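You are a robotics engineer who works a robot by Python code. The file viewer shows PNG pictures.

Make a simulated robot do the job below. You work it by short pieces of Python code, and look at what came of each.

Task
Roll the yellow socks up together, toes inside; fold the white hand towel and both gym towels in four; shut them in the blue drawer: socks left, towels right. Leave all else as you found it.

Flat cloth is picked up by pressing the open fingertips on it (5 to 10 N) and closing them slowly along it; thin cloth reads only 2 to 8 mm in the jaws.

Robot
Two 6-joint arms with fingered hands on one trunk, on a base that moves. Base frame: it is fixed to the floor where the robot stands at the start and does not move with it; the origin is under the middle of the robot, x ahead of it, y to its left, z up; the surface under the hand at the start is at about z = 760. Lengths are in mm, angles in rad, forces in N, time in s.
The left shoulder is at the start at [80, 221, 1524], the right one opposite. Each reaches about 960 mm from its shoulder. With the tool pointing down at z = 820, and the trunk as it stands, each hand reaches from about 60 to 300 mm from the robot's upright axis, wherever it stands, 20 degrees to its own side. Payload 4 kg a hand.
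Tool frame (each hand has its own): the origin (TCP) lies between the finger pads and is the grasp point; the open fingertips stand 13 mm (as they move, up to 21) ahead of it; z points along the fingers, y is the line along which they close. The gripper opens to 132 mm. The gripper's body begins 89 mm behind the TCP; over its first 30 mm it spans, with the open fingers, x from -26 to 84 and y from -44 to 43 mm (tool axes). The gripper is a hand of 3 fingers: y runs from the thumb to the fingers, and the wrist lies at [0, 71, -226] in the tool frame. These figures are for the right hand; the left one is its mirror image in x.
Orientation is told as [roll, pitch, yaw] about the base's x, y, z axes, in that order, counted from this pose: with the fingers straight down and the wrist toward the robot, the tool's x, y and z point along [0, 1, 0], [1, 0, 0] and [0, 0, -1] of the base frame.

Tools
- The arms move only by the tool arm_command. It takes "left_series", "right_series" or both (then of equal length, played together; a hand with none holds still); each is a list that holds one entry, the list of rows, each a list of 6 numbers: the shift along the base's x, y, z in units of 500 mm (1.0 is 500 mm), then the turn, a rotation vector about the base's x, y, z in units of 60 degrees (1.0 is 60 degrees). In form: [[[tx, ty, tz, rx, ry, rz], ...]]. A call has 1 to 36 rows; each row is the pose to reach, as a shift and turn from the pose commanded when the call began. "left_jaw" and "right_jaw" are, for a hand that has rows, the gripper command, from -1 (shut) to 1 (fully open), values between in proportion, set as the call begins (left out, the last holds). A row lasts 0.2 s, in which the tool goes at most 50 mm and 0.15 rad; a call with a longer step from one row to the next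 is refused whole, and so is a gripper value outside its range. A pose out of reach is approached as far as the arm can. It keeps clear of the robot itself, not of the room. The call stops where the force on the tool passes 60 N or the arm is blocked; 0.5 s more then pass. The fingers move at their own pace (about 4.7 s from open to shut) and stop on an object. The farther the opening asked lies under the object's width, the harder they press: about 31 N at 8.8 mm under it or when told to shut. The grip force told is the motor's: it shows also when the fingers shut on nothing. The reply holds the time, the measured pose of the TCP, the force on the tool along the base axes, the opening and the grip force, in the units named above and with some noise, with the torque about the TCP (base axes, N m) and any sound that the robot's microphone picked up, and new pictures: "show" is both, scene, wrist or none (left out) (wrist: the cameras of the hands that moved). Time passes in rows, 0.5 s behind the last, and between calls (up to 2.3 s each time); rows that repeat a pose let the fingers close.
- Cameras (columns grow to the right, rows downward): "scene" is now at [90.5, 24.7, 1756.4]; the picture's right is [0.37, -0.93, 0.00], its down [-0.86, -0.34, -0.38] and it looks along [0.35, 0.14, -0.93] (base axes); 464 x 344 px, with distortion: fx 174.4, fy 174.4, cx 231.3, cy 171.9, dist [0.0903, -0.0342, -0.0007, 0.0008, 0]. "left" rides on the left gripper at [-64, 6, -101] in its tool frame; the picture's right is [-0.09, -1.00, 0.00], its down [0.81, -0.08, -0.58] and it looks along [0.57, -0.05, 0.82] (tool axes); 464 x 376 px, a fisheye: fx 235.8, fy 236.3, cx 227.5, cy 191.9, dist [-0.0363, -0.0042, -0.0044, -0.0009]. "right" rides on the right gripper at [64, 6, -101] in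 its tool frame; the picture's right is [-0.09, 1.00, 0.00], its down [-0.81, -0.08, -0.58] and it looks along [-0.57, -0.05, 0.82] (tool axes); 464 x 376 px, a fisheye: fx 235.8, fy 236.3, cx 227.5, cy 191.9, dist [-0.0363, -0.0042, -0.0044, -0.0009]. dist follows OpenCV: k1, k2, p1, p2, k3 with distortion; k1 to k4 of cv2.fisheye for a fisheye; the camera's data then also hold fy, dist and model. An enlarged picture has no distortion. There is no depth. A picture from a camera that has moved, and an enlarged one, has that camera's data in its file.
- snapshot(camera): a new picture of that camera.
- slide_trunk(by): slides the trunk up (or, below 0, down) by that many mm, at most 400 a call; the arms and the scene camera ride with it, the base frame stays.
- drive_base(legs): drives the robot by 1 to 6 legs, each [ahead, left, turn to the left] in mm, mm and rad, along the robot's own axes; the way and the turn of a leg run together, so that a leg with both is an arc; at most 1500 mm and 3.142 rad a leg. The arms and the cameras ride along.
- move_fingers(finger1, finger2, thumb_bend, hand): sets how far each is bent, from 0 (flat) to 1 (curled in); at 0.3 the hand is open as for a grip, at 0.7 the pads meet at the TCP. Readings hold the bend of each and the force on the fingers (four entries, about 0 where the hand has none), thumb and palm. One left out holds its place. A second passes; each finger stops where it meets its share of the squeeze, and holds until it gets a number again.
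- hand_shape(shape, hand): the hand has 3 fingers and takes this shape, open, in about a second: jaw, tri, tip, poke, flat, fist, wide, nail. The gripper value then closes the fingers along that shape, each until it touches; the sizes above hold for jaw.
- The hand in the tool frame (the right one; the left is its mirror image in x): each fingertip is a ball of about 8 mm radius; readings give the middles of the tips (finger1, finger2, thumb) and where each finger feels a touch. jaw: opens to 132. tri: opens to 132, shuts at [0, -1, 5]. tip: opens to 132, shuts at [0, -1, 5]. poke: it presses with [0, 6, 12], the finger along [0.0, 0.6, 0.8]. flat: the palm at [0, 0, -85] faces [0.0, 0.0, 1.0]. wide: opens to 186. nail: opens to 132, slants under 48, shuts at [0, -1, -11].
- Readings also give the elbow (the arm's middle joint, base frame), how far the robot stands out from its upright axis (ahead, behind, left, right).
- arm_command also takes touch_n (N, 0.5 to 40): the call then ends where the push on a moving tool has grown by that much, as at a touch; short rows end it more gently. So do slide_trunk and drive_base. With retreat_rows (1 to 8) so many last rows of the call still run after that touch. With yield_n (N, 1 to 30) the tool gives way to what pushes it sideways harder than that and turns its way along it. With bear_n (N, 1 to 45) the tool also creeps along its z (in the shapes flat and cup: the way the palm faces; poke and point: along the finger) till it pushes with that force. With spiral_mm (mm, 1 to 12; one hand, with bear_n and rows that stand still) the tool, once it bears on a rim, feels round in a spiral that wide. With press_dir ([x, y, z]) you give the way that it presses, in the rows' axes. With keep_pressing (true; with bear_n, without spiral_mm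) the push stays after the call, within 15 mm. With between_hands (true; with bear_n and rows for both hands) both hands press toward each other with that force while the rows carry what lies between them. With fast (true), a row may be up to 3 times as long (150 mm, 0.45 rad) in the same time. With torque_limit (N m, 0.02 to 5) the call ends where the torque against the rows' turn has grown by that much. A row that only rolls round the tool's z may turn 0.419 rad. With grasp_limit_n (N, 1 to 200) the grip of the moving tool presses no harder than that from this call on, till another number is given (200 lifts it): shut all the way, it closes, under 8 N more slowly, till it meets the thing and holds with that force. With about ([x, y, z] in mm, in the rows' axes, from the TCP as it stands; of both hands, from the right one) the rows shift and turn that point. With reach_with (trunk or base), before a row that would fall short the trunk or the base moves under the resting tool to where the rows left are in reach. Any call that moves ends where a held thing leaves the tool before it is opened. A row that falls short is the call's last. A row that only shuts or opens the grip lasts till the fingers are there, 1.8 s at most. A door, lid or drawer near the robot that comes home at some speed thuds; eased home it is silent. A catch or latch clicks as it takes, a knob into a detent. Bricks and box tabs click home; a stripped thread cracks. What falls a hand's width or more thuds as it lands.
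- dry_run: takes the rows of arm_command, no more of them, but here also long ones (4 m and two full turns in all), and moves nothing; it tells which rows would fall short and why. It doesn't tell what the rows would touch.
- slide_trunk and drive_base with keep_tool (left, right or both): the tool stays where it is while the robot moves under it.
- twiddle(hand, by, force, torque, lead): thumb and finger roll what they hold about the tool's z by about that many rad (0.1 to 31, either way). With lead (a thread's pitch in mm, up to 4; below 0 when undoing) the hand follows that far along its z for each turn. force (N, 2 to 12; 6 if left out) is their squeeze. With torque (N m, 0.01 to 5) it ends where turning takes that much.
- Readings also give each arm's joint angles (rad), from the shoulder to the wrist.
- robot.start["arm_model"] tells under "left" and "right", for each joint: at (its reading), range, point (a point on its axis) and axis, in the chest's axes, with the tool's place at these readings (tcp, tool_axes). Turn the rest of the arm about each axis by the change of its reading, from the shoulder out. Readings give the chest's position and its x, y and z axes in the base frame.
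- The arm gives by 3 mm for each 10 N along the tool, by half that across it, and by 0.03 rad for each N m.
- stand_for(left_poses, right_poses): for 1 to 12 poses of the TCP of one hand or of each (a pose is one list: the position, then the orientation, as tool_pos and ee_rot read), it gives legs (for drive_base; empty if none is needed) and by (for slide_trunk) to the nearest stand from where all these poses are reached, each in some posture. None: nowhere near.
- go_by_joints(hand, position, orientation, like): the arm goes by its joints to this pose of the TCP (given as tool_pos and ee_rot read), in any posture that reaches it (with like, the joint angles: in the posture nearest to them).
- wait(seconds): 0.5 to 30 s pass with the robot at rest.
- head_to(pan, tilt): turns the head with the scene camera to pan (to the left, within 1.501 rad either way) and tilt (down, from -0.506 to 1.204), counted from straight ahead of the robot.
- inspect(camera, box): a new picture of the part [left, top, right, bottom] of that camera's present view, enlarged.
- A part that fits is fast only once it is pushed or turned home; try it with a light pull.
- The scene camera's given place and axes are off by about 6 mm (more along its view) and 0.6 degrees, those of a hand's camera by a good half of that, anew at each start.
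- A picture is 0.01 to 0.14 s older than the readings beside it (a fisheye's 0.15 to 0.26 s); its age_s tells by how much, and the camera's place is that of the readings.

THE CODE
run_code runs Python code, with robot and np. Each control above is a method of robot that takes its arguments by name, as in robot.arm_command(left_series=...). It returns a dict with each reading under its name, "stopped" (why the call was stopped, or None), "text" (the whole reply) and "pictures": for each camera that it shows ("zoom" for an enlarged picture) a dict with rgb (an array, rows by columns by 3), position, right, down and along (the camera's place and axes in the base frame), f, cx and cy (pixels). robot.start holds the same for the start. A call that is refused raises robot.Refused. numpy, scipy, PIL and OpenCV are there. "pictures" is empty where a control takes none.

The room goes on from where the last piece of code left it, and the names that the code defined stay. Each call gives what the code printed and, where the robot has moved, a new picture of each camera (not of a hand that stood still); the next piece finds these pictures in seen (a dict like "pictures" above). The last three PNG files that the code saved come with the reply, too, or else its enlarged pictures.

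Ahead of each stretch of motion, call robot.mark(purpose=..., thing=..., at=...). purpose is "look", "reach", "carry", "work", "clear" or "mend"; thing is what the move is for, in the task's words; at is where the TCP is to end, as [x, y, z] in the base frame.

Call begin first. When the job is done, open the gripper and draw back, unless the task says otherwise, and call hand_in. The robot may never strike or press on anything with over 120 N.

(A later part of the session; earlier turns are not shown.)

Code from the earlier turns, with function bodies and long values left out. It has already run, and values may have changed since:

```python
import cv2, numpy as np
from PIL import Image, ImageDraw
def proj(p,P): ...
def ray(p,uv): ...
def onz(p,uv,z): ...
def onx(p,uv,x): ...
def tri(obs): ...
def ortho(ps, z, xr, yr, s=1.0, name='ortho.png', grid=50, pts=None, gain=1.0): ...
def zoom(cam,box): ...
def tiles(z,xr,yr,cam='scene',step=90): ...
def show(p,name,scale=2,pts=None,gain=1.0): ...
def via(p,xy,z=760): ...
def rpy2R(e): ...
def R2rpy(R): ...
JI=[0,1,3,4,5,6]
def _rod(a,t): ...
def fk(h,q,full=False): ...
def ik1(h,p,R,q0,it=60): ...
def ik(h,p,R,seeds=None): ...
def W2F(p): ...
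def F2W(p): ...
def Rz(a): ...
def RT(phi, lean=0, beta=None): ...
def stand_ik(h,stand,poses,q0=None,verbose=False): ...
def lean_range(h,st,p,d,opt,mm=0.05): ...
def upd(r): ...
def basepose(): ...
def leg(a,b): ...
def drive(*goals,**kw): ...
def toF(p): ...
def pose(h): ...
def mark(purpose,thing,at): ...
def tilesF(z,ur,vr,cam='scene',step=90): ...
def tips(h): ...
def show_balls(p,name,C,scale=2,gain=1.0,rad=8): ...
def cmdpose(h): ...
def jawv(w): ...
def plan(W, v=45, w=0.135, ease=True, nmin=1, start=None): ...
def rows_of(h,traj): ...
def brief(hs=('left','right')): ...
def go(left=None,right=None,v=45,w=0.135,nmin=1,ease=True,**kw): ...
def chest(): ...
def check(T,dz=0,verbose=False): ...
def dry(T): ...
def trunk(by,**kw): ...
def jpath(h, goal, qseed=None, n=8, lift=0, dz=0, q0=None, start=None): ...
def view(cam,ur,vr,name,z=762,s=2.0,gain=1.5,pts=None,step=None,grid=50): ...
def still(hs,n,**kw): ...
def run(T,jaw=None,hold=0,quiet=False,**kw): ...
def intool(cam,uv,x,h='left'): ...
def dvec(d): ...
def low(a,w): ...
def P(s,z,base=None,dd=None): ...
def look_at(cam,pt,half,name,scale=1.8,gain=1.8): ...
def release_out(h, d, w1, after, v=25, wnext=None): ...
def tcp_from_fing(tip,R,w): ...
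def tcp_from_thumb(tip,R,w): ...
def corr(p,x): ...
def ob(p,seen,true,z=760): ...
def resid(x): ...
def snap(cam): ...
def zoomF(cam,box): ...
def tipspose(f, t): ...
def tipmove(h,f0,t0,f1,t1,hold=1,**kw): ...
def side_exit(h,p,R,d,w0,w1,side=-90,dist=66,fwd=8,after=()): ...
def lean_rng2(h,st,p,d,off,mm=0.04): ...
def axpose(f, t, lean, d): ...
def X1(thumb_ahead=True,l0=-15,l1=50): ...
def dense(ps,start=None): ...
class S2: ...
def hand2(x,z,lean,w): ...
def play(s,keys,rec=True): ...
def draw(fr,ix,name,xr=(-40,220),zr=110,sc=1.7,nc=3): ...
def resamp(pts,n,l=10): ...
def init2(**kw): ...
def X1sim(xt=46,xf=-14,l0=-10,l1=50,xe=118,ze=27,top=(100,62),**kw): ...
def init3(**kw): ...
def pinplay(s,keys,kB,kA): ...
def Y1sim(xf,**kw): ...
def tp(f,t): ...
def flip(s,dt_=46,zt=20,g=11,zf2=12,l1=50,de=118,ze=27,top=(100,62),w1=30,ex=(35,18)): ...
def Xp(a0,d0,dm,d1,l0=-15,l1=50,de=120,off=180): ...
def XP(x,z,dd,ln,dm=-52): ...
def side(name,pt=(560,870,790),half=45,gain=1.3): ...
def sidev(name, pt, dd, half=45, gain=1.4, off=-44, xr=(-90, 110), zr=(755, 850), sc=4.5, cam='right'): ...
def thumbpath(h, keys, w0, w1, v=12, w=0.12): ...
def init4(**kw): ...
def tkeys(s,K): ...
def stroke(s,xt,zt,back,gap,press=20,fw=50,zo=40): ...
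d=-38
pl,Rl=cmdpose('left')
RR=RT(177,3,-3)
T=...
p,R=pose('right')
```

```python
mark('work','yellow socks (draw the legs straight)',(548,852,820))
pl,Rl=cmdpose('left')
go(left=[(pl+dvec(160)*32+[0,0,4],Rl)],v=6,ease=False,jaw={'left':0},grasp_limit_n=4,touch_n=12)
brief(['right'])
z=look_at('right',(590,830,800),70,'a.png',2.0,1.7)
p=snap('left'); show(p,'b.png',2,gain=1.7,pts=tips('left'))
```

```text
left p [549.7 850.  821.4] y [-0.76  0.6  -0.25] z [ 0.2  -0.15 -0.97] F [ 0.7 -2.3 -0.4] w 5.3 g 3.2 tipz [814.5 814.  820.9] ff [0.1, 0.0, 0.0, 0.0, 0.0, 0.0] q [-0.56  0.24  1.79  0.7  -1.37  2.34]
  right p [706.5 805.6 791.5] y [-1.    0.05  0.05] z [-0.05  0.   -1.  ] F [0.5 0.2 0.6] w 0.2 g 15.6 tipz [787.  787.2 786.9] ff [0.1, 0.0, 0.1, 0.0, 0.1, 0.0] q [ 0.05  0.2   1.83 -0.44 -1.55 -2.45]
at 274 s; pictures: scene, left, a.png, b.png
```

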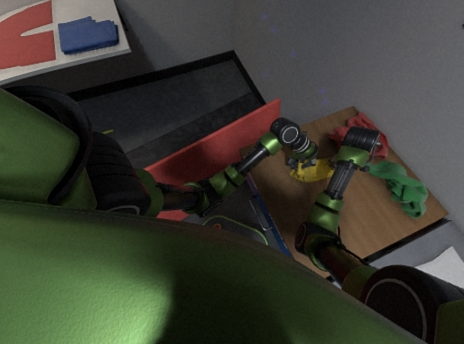

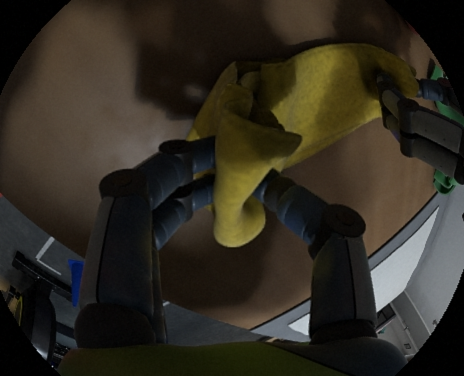

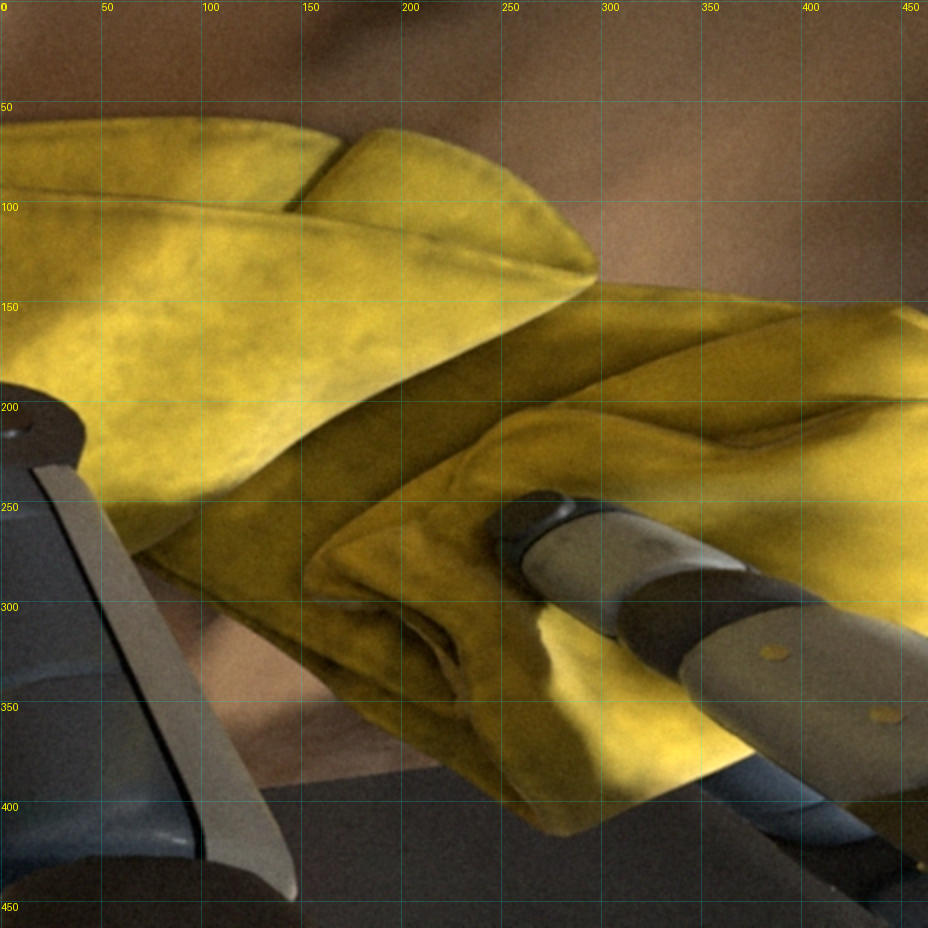

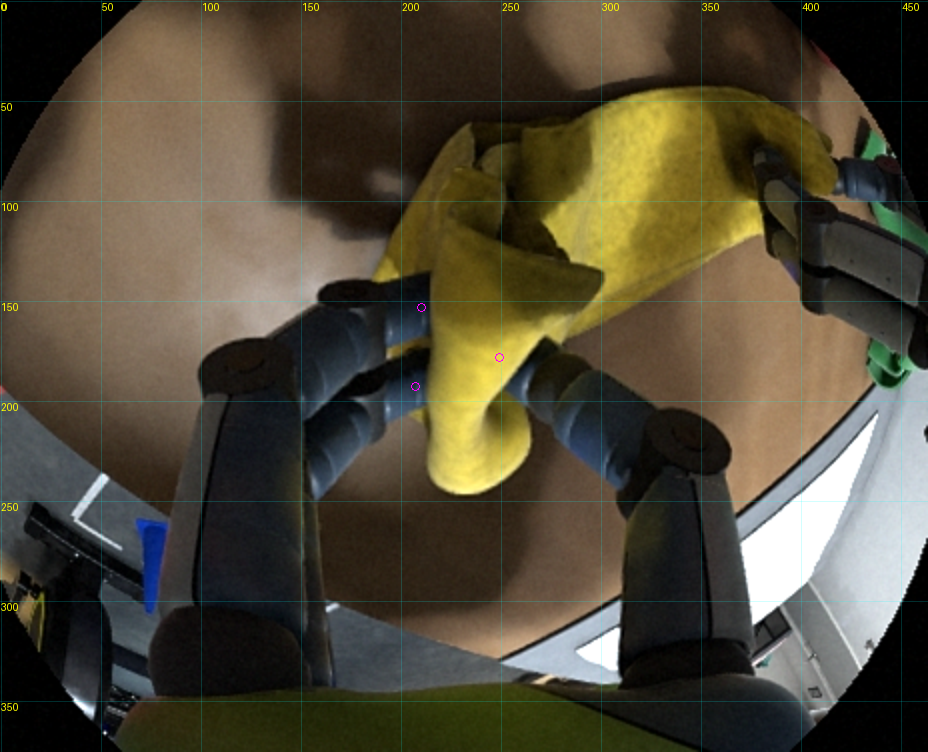

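```python
mark('carry','yellow socks',(520,770,815))
T=plan({'left':[((530,815,826),RT(140,-10,-40)),((522,775,820),RT(140,-5,-40))],'right':[((718,752,800),RT(174,3,-6)),((729,700,795),RT(172,3,-8))]},v=24); check(T)
run(T,jaw={'left':0},grasp_limit_n=12)
z=look_at('scene',(600,750,790),45,'a.png',2.0,1.6)
p=snap('left'); show(p,'b.png',2,gain=1.7,pts=tips('left'))
z=look_at('right',(545,765,800),60,'c.png',2.0,1.7)
```

```text
check left rows 6 margin 0.49 at 5 err 0.000 maxdq 0.05 q end [-0.76  0.23  1.84  0.5  -1.45  2.52]
 check right rows 6 margin 0.43 at 5 err 0.000 maxdq 0.05 q end [ 0.27  0.11  1.96 -0.38 -1.54 -2.57]
  left p [520.7 775.9 819.8] y [-0.76  0.64 -0.09] z [ 0.07 -0.06 -1.  ] F [ 1.  -1.6 -0.1] w 6.1 g 11.7 tipz [813.5 814.1 818.1] ff [0.0, 0.0, 0.0, 0.0, 0.1, 0.0] q [-0.77  0.22  1.86  0.49 -1.45  2.52]
  right p [729.2 699.4 793.6] y [-0.99  0.14  0.05] z [-0.05  0.   -1.  ] F [-1.   0.6 -0.1] w 0.0 g 11.4 tipz [787.2 788.  789. ] ff [0.0, 0.0, 0.0, 0.0, 0.0, 0.1] q [ 0.28  0.11  1.97 -0.38 -1.54 -2.58]
at 276 s; pictures: scene, right, left, a.png, b.png, c.png
```

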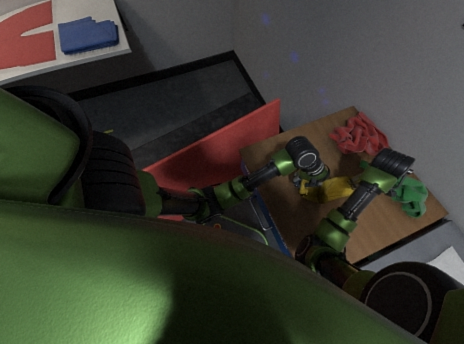

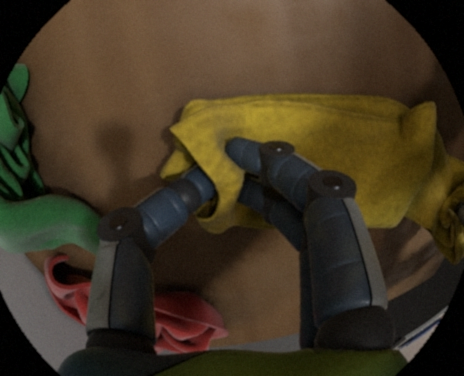

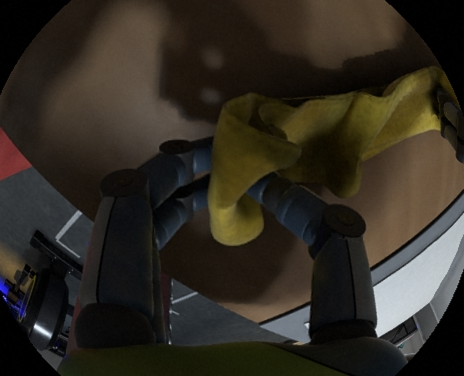

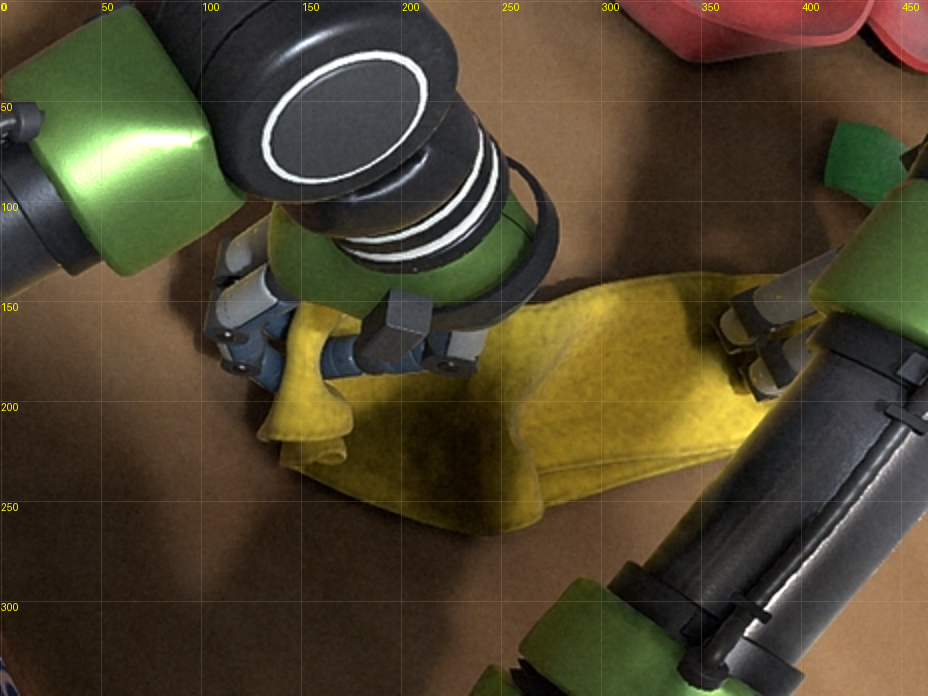

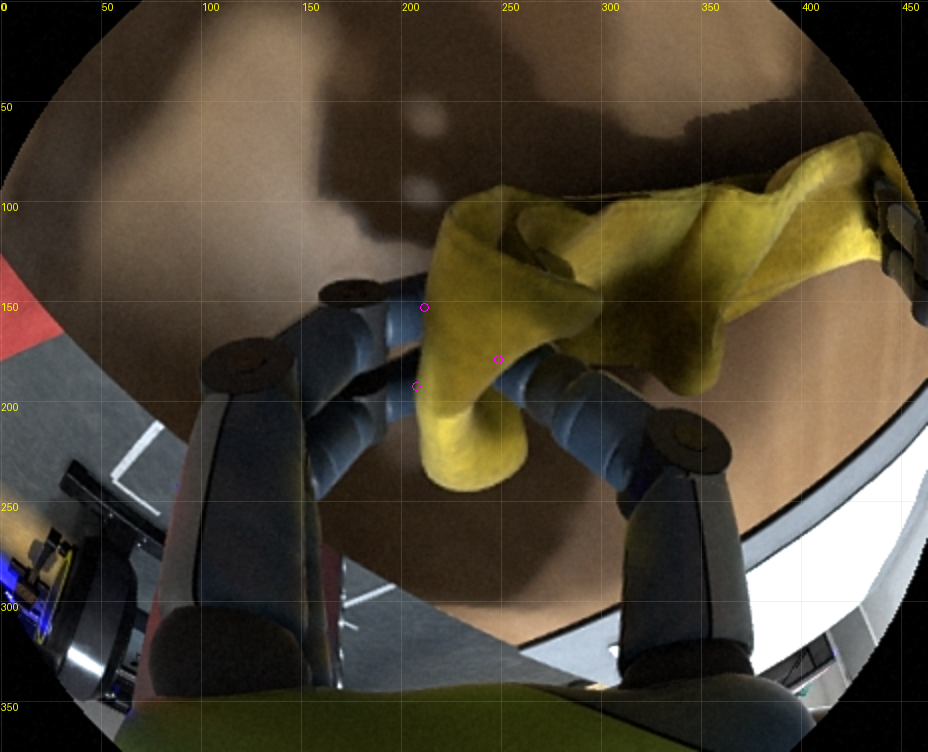

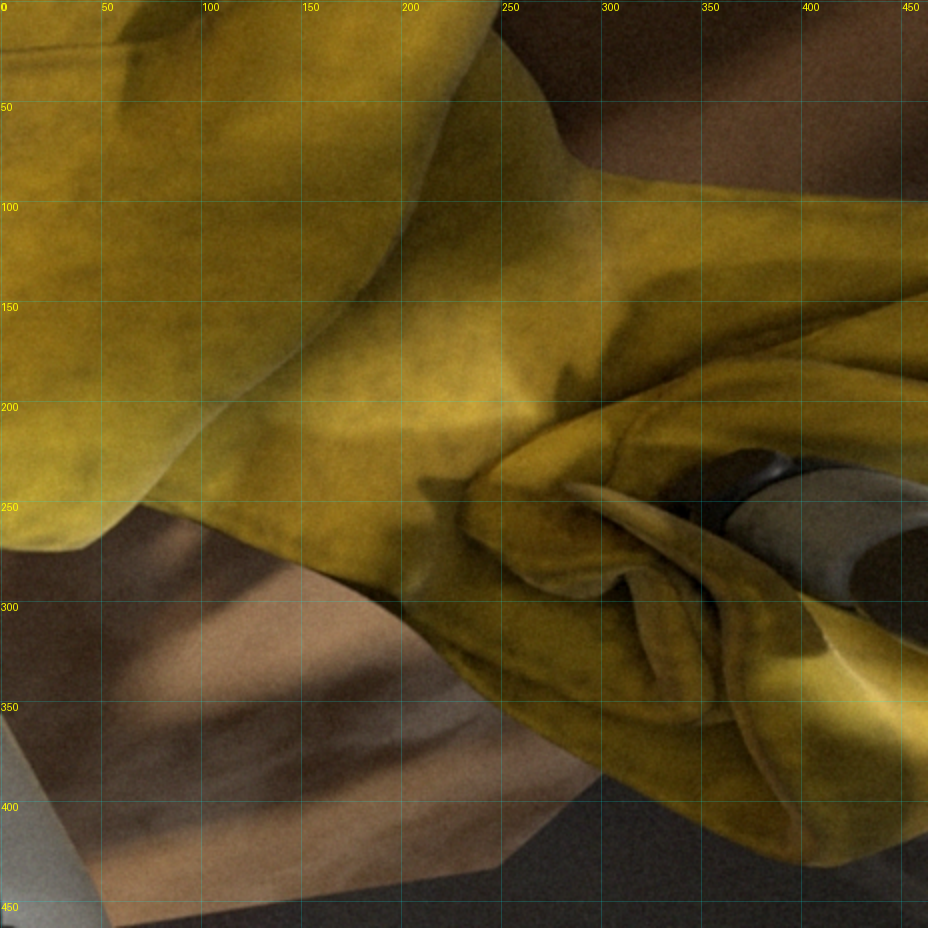

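```python
d=-42; p0=np.array([546,765,0.])
mark('work','yellow socks (roll up)',P(0,792))
RL=RT(d+180,33,d); pe=P(0,788)-RL[:,2]*4.5
pr,Rr=cmdpose('right')
T=plan({'left':[((530,772,806),RT(139,14,-41)),(pe,RL)],'right':[(pr+[0,0,1],RT(172,18,-8)),(pr+[0,0,2],RT(172,28,-8))]},v=12,w=.11); check(T); r=dry(T)
if 'every row' in r['text'] if isinstance(r,dict) else True:
    run(T)
    z=look_at('scene',(570,755,790),35,'a.png',2.0,1.8)
    p=snap('left'); show(p,'b.png',2,gain=1.9,pts=tips('left'))
    z=look_at('right',(555,760,790),45,'c.png',2.0,1.9)
```

```text
check left rows 8 margin 0.31 at 6 err 0.000 maxdq 0.14 q end [-0.96  0.62  1.18  0.07 -1.7   2.59]
 check right rows 8 margin 0.18 at 7 err 0.000 maxdq 0.06 q end [ 0.4   0.33  1.68 -0.11 -1.83 -2.65]
 dry: every row is in reach
left fingertips at the last pose, as now bent (base frame): [[387.0, 870.0, 793.0], [374.0, 850.0, 794.0], [396.0, 851.0, 784.0]]
right fingertips at the last pose, as now bent (base frame): [[574.0, 813.0, 794.0], [572.0, 837.0, 795.0], [588.0, 826.0, 788.0]]
  left p [546.5 764.7 792.1] y [-0.63  0.56  0.54] z [-0.4   0.37 -0.84] F [-1.8  0.7 -0.7] w 6.1 g 12.0 tipz [794.1 794.1 785.2] ff [0.0, 0.0, 0.0, 0.0, 0.1, 0.0] q [-0.96  0.61  1.21  0.06 -1.7   2.59]
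  right p [729.5 699.8 795.5] y [-0.87  0.12  0.47] z [-0.47  0.06 -0.88] F [ 0.7 -0.7  0. ] w 0.0 g 11.7 tipz [792.8 793.8 787.6] ff [0.0, 0.0, 0.1, 0.0, 0.0, 0.0] q [ 0.4   0.32  1.69 -0.11 -1.83 -2.65]
at 278 s; pictures: scene, right, left, a.png, b.png, c.png
```

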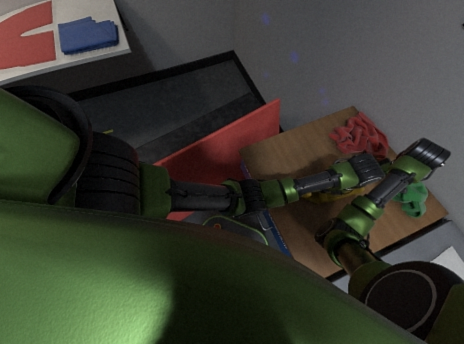

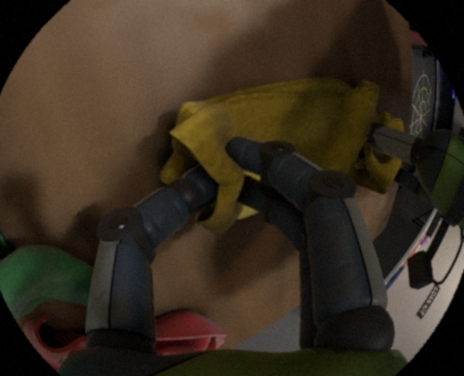

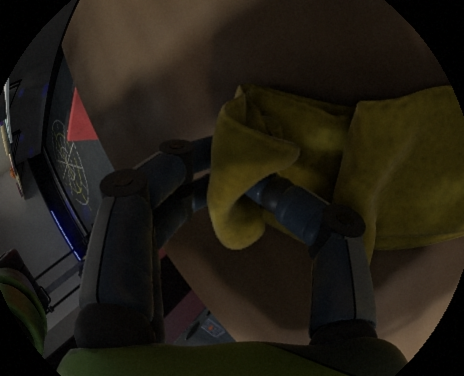

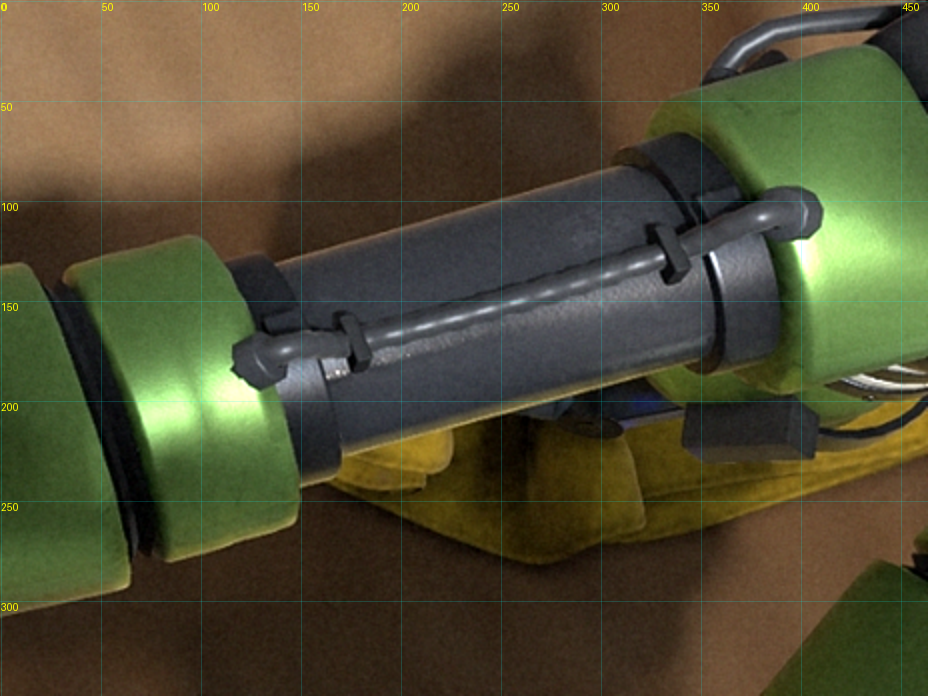

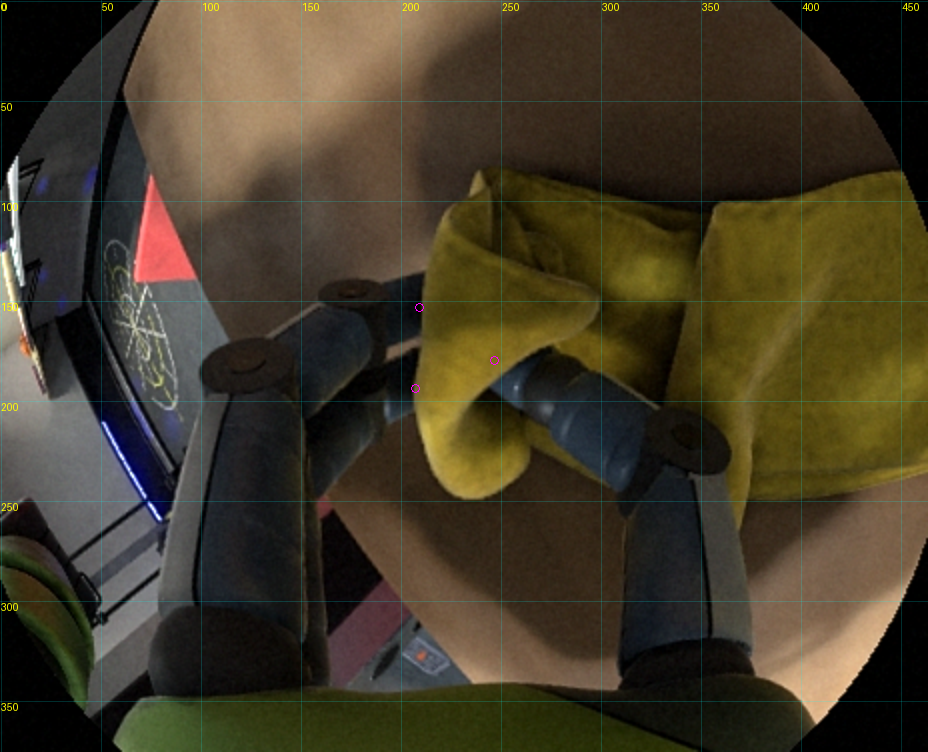

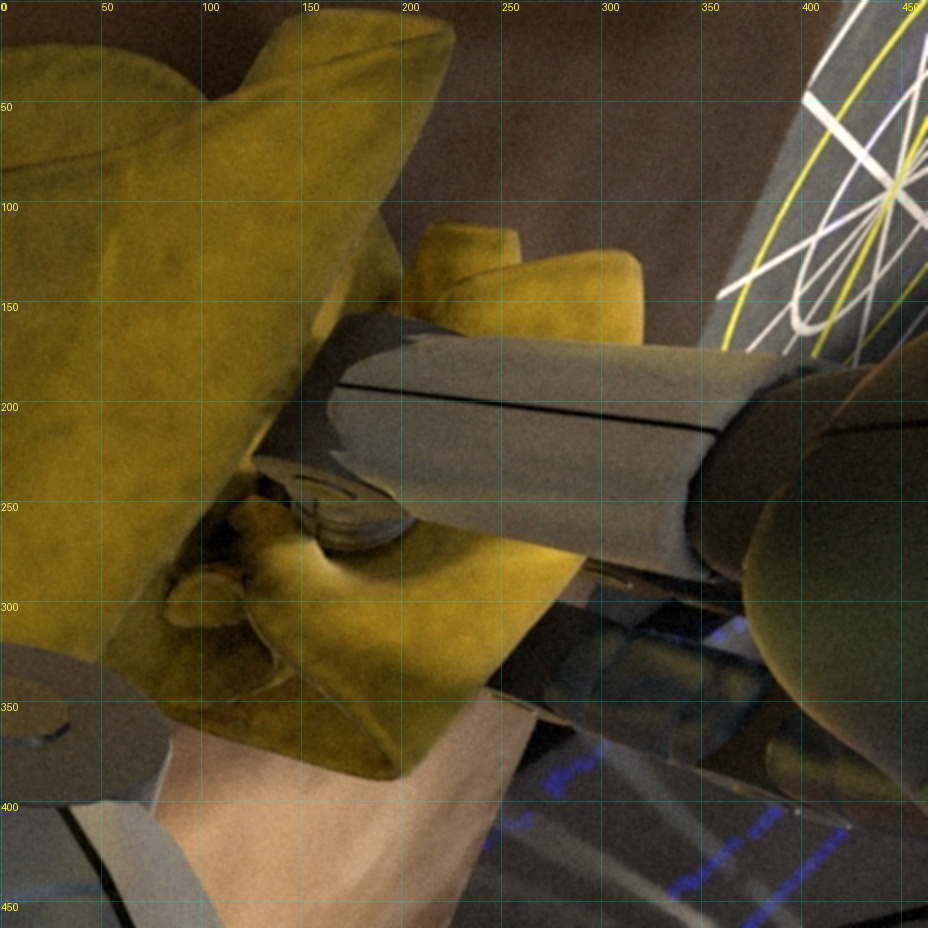

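```python
mark('clear','yellow socks (toes)',P(0,825))
F_=[(-9,34),(-9,35.5),(-9,37),(-9,39),(-10,42),(-12,48)]; T_=[(15.5,22.5),(22,23.5),(28,25.5),(34,29),(39,35),(43,44)]
rows=[tipspose(P(f[0],761+f[1]),P(t[0],761+t[1])) for f,t in zip(F_,T_)]; print([round(w) for _,w in rows])
run({'left':[r for r,_ in rows]},jaw={'left':40})
z=look_at('scene',(560,760,790),30,'a.png',2.0,1.8)
p=snap('left'); show(p,'b.png',2,gain=1.9,pts=tips('left'))
z=look_at('right',(555,760,785),45,'c.png',2.0,1.9)
```

```text
[11, 17, 23, 28, 33, 39]
  left p [556.5 754.8 811.5] y [-0.74  0.67  0.06] z [-0.04  0.05 -1.  ] F [-0.2 -0.7 -1. ] w 40.1 g 0.0 tipz [808.5 808.4 805.5] ff [0.0, 0.1, 0.0, 0.0, 0.0, 0.0] q [-0.86  0.39  1.63  0.37 -1.5   2.54]
at 280 s; pictures: scene, left, a.png, b.png, c.png
```

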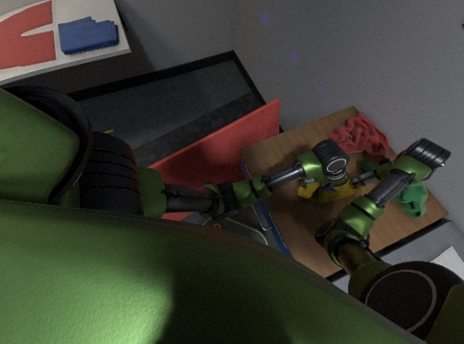

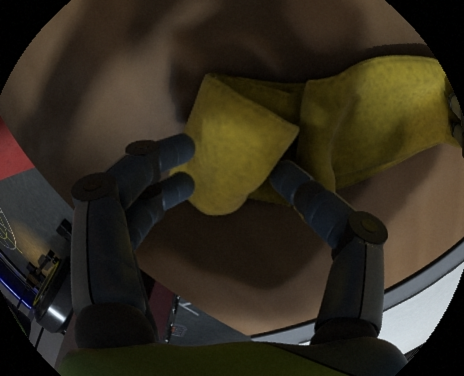

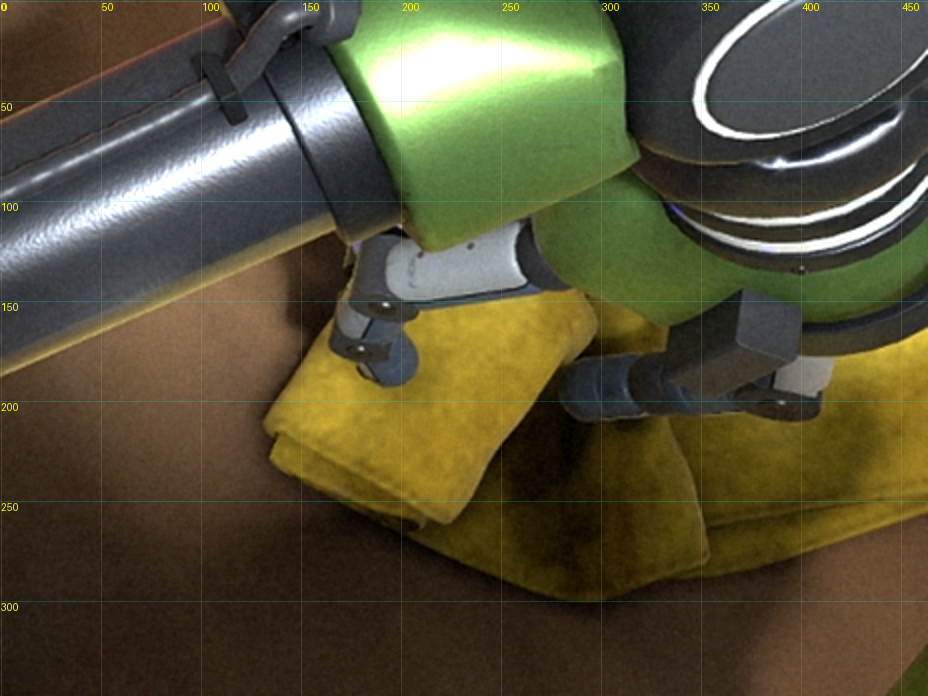

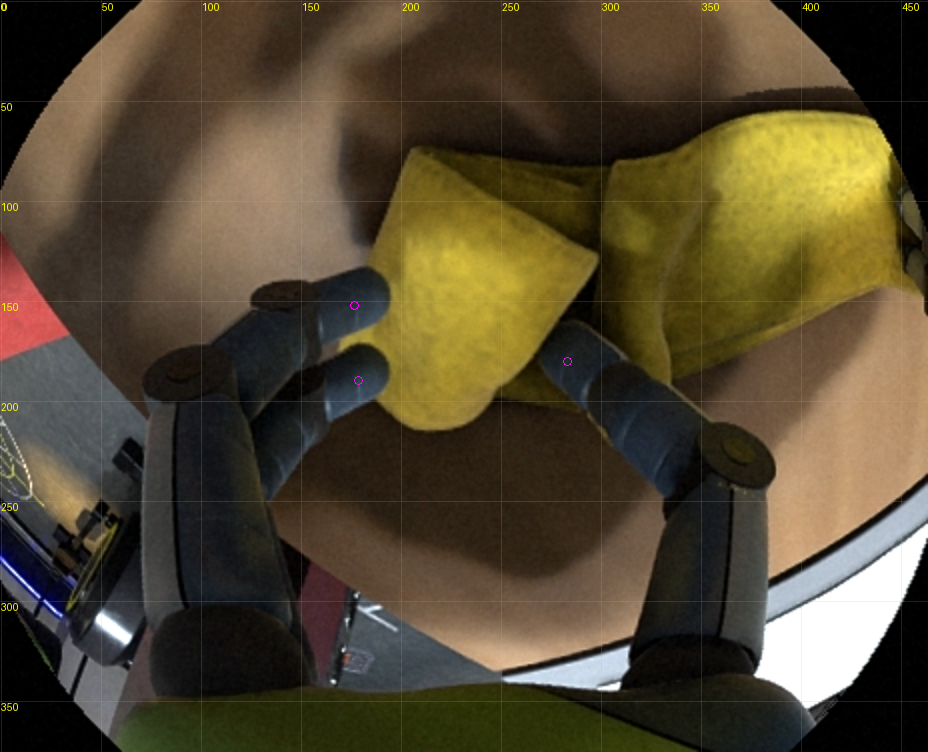

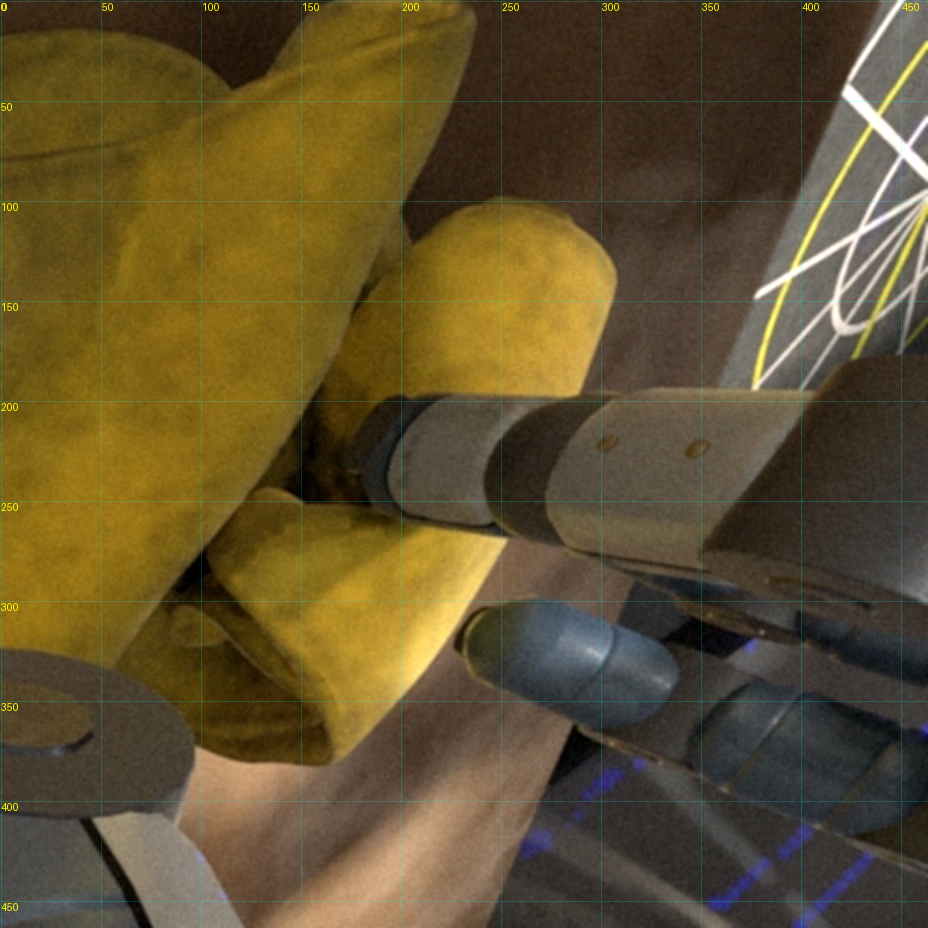

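```python
view('left',(470,690),(670,860),'a.png',z=780,s=4.2,gain=1.7)
view('scene',(470,690),(670,860),'b.png',z=780,s=4.2,gain=1.7)
h='right'
for ln in (0,15,28):
  for zc in (1261,1330,1400):
    ps=[cmdpose(h),(np.array([680,715,880.]),RT(166,ln,-14)),(np.array([580,745,935.]),RT(152,ln,-28)),(np.array([500,815,890.]),RT(138,ln,-42)),(np.array([465,885,790.]),RT(128,ln,-52))]
    D=[ps[0]]+plan({h:ps[1:]},start={h:ps[0]},v=30)[h]
    m,qs=stand_ik(h,(115,610,45.4,zc),D); print(ln,zc,round(m,2),len(qs),len(D),qs[-1][JI] if qs else None)
for zc in (1261,1400):
  for pos in ((300,960,860),(260,900,850),(280,1020,850)):
    for ln in (0,-20):
        m,qs=stand_ik('left',(115,610,45.4,zc),[(np.array(pos,float),RT(140,ln,-40))]); print(zc,pos,ln,round(m,2),qs[0][JI] if qs else None)
print(chest()[0])
```

```text
0 1261 -0.11 7 18 [ 0.01  0.16  2.29 -0.7  -2.   -2.46]
0 1330 -0.02 8 18 [-0.06  0.04  2.24 -0.71 -1.93 -2.26]
0 1400 -0.01 10 18 [-0.23 -0.06  2.14 -0.77 -1.95 -1.92]
15 1261 -0.11 5 18 [ 0.24  0.25  2.09 -0.34 -2.01 -2.54]
15 1330 -0.08 7 18 [ 0.15  0.12  2.14 -0.41 -1.99 -2.35]
15 1400 -0.01 10 18 [-0.07 -0.03  2.14 -0.48 -1.99 -1.95]
28 1261 -0.04 3 18 [ 0.37  0.33  1.8  -0.13 -1.96 -2.6 ]
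28 1330 -0.01 5 18 [ 0.33  0.24  1.86 -0.15 -1.94 -2.49]
28 1400 -0.02 9 18 [ 0.15  0.03  2.07 -0.21 -2.   -2.11]
1261 (300, 960, 860) 0 0.0 [-0.11 -0.05  2.35  0.77 -2.    2.21]
1261 (300, 960, 860) -20 0.11 [ 0.13 -0.13  2.3   1.15 -1.9   2.09]
1261 (260, 900, 850) 0 0.06 [-0.21 -0.26  2.51  0.72 -1.92  2.23]
1261 (260, 900, 850) -20 0.11 [ 0.11 -0.35  2.45  1.12 -1.85  2.03]
1261 (280, 1020, 850) 0 -1 None
1261 (280, 1020, 850) -20 0.0 [ 0.29 -0.04  2.17  1.2  -2.    2.  ]
1400 (300, 960, 860) 0 0.34 [-0.12 -0.21  2.06  0.69 -1.67  1.9 ]
1400 (300, 960, 860) -20 0.31 [ 0.13 -0.23  1.97  1.06 -1.7   1.69]
1400 (260, 900, 850) 0 0.38 [-0.21 -0.4   2.18  0.67 -1.55  1.93]
1400 (260, 900, 850) -20 0.36 [ 0.11 -0.43  2.09  1.05 -1.64  1.64]
1400 (280, 1020, 850) 0 0.25 [ 0.07 -0.14  1.97  0.72 -1.76  1.75]
1400 (280, 1020, 850) -20 0.18 [ 0.29 -0.13  1.85  1.07 -1.82  1.6 ]
[ 115.62  611.07 1261.4 ]
at 280 s; pictures: a.png, b.png
```

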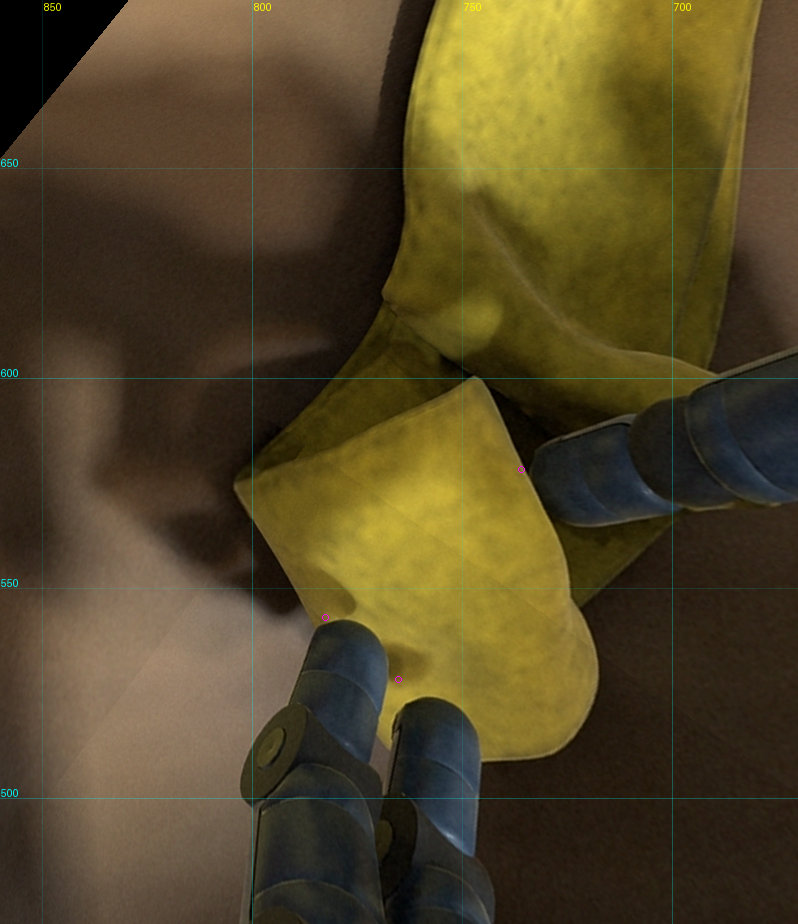

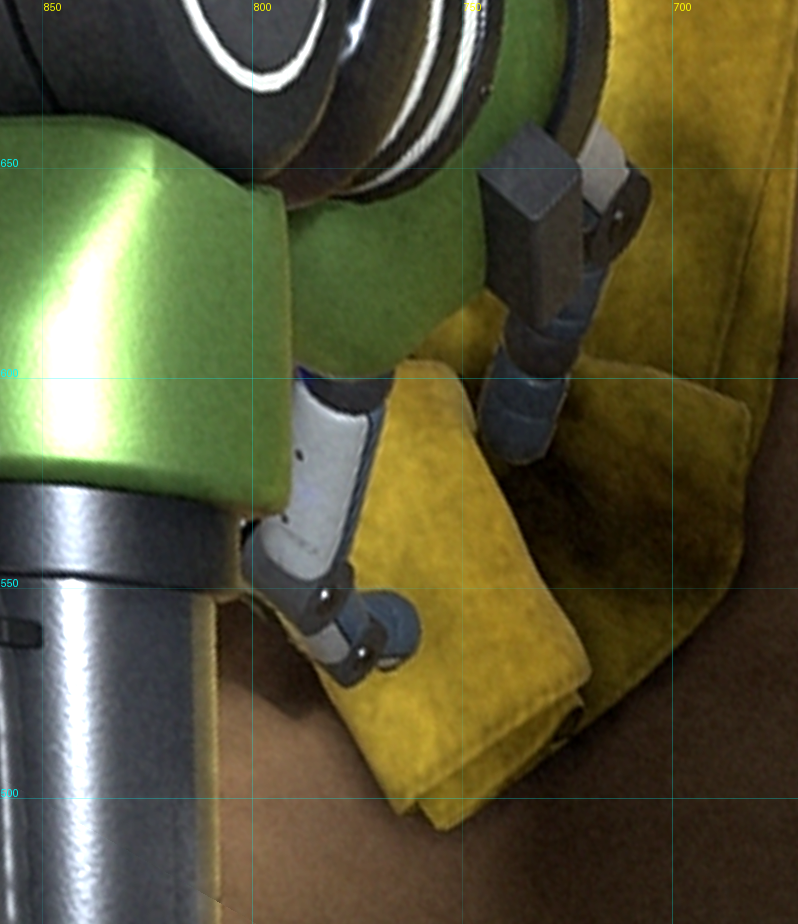

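```python
h='right'; c0=np.array([580,722,766.])
def Y1pts(lf,ls):
    out=[]
    for ang,az,r,phi in ((40,-10,152,166),(75,-20,152,156),(112,100,156,144),(145,104,150,132),(168,105,136,124)):
        a=np.radians(ang); hz=abs(np.cos(a))*r
        p=c0+hz*dvec(az)+[0,0,np.sin(a)*r]
        v=lf*dvec(phi-180)+ls*dvec(phi+90); out.append((p,RT(phi,np.linalg.norm(v),np.degrees(np.arctan2(v[1],v[0])))))
    return out
print(np.round([p for p,_ in Y1pts(0,0)]))
for zc in (1261,1330,1400):
  for lf,ls in ((0,0),(0,15),(0,25),(-15,15),(10,25)):
    ps=[cmdpose(h)]+Y1pts(lf,ls); D=[ps[0]]+plan({h:ps[1:]},start={h:ps[0]},v=30)[h]
    m,qs=stand_ik(h,(115,610,45.4,zc),D); print(zc,lf,ls,round(m,2),len(qs),len(D),qs[-1][JI] if qs else None)
```

```text
[[695. 702. 864.]
 [617. 709. 913.]
 [570. 780. 911.]
 [550. 841. 852.]
 [546. 850. 794.]]
1261 0 0 -0.01 7 17 [ 0.09  0.12  2.28 -0.63 -1.93 -2.48]
1261 0 15 -0.07 11 18 [-0.14 -0.    2.47 -0.75 -2.   -2.06]
1261 0 25 -0.02 10 19 [ 0.16 -0.15  2.57 -0.41 -1.7  -2.14]
1261 -15 15 -0.08 14 20 [-0.42  0.02  2.34 -1.16 -2.   -1.95]
1261 10 25 0.01 18 18 [-0.41 -0.06  2.11 -0.72 -1.95 -1.11]
1330 0 0 -0.09 10 17 [-0.14  0.01  2.22 -0.78 -2.01 -2.1 ]
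1330 0 15 -0.01 15 18 [-0.4   0.01  2.04 -0.83 -2.01 -1.43]
1330 0 25 0.1 19 19 [-0.5  -0.05  1.86 -0.83 -1.9  -0.96]
1330 -15 15 -0.03 15 20 [-0.47 -0.02  2.12 -1.12 -1.98 -1.65]
1330 10 25 0.13 18 18 [-0.41 -0.11  1.95 -0.68 -1.79 -0.97]
1400 0 0 -0.01 12 17 [-0.28  0.03  1.96 -0.77 -2.   -1.73]
1400 0 15 0.14 18 18 [-0.44  0.02  1.61 -0.72 -1.85 -0.97]
1400 0 25 0.24 19 19 [-0.5  -0.05  1.66 -0.79 -1.76 -0.81]
1400 -15 15 0.02 20 20 [-0.54  0.13  1.41 -0.91 -1.99 -0.93]
1400 10 25 0.28 18 18 [-0.41 -0.12  1.75 -0.66 -1.63 -0.84]
at 280 s; pictures: none, as the robot has not moved
```

```python
mark('clear','yellow socks (left hand makes room)',(370,960,890))
trunk(130,keep_tool='right')
print(chest()[0]); brief()
Y=Y1pts(10,20)
pl,Rl=cmdpose('left')
mark('work','yellow socks (wrap the legs over the toes)',Y[1][0])
T=plan({'left':[((450,860,925),RT(138,0,-42)),((385,935,900),RT(138,-10,-42)),((370,955,890),RT(138,-12,-42))],'right':[((727,700,808),RT(172,24,-20)),Y[0],Y[1]]},v=40); check(T); r=dry(T)
```

```text
trunk None [-2.7, 622.0, 1391.1]
[ 116.03  611.09 1391.1 ]
  left p [557.  755.4 940.7] y [-0.74  0.67  0.06] z [-0.04  0.05 -1.  ] F [-0.2 -1.  -0.3] w 40.1 g 0.1 tipz [937.7 937.6 934.7] ff [0.1, 0.0, 0.0, 0.0, 0.1, 0.1] q [-0.85  0.39  1.63  0.38 -1.5   2.54]
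  right p [729.6 698.9 794.9] y [-0.87  0.12  0.47] z [-0.47  0.06 -0.88] F [ 0.9 -0.3  0.4] w 0.0 g 12.1 tipz [792.2 793.2 787. ] ff [0.1, 0.1, 0.0, 0.0, 0.0, 0.1] q [ 0.4   0.27  1.38 -0.11 -1.47 -2.62]
 check left rows 10 margin 0.35 at 8 err 0.000 maxdq 0.13 q end [-0.12 -0.07  1.99  0.9  -1.65  1.95]
 check right rows 10 margin 0.29 at 9 err 0.000 maxdq 0.16 q end [ 0.24 -0.25  2.27 -0.26 -1.46 -2.1 ]
 dry: every row is in reach
left fingertips at the last pose, as now bent (base frame): [[164.0, 1032.0, 880.0], [152.0, 1011.0, 880.0], [205.0, 993.0, 893.0]]
right fingertips at the last pose, as now bent (base frame): [[459.0, 806.0, 906.0], [464.0, 828.0, 914.0], [478.0, 813.0, 909.0]]
at 283 s; pictures: scene, left
```

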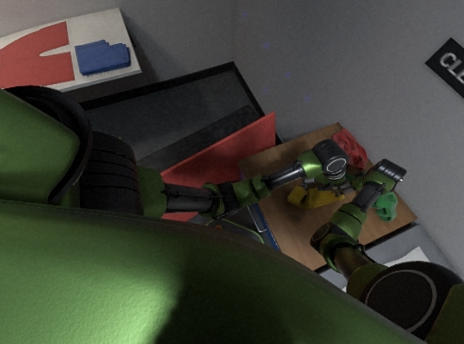

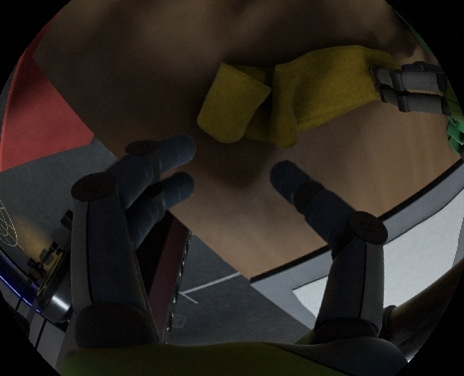

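```python
run(T,jaw={'left':70})
def upv(cam,pt,half,name,gain=1.6):
    p=snap(cam); uv=proj(p,np.array(pt,float)); h,w=p['rgb'].shape[:2]
    x1=min(w,max(2*half,uv[0]+half)); y1=min(h,max(1.6*half,uv[1]+half*.8)); z=zoomF(cam,[x1-2*half,y1-1.6*half,x1,y1])
    a=np.clip(z['rgb']*gain,0,255).astype(np.uint8); I=Image.fromarray(a).resize((a.shape[1]*2,a.shape[0]*2),Image.BICUBIC)
    q=proj(z,np.array([pt,np.array(pt)+[0,0,30]],float)); e=q[1]-q[0]
    I.rotate(np.degrees(np.arctan2(e[1],e[0]))+90,Image.BICUBIC).save(name); return z
upv('left',(570,745,820),55,'a.png',1.7)
z=look_at('scene',(570,745,810),35,'b.png',2.0,1.8)
```

```text
left p [369.3 955.6 890.9] y [-0.73  0.66 -0.2 ] z [ 0.15 -0.14 -0.98] F [ 0.3 -2.2 -0.2] w 69.0 g 0.2 tipz [877.5 877.1 895.9] ff [0.0, 0.0, 0.0, 0.1, 0.0, 0.0] q [-0.13 -0.08  2.    0.89 -1.66  1.96]
  right p [616.7 709.  914.6] y [-0.91  0.37  0.17] z [-0.02  0.38 -0.92] F [ 0.3 -0.1 -1. ] w 0.0 g 12.1 tipz [905.3 914.3 909.3] ff [0.0, 0.1, 0.0, 0.0, 0.1, 0.0] q [ 0.26 -0.25  2.28 -0.25 -1.47 -2.1 ]
at 287 s; pictures: scene, right, left, a.png, b.png
```

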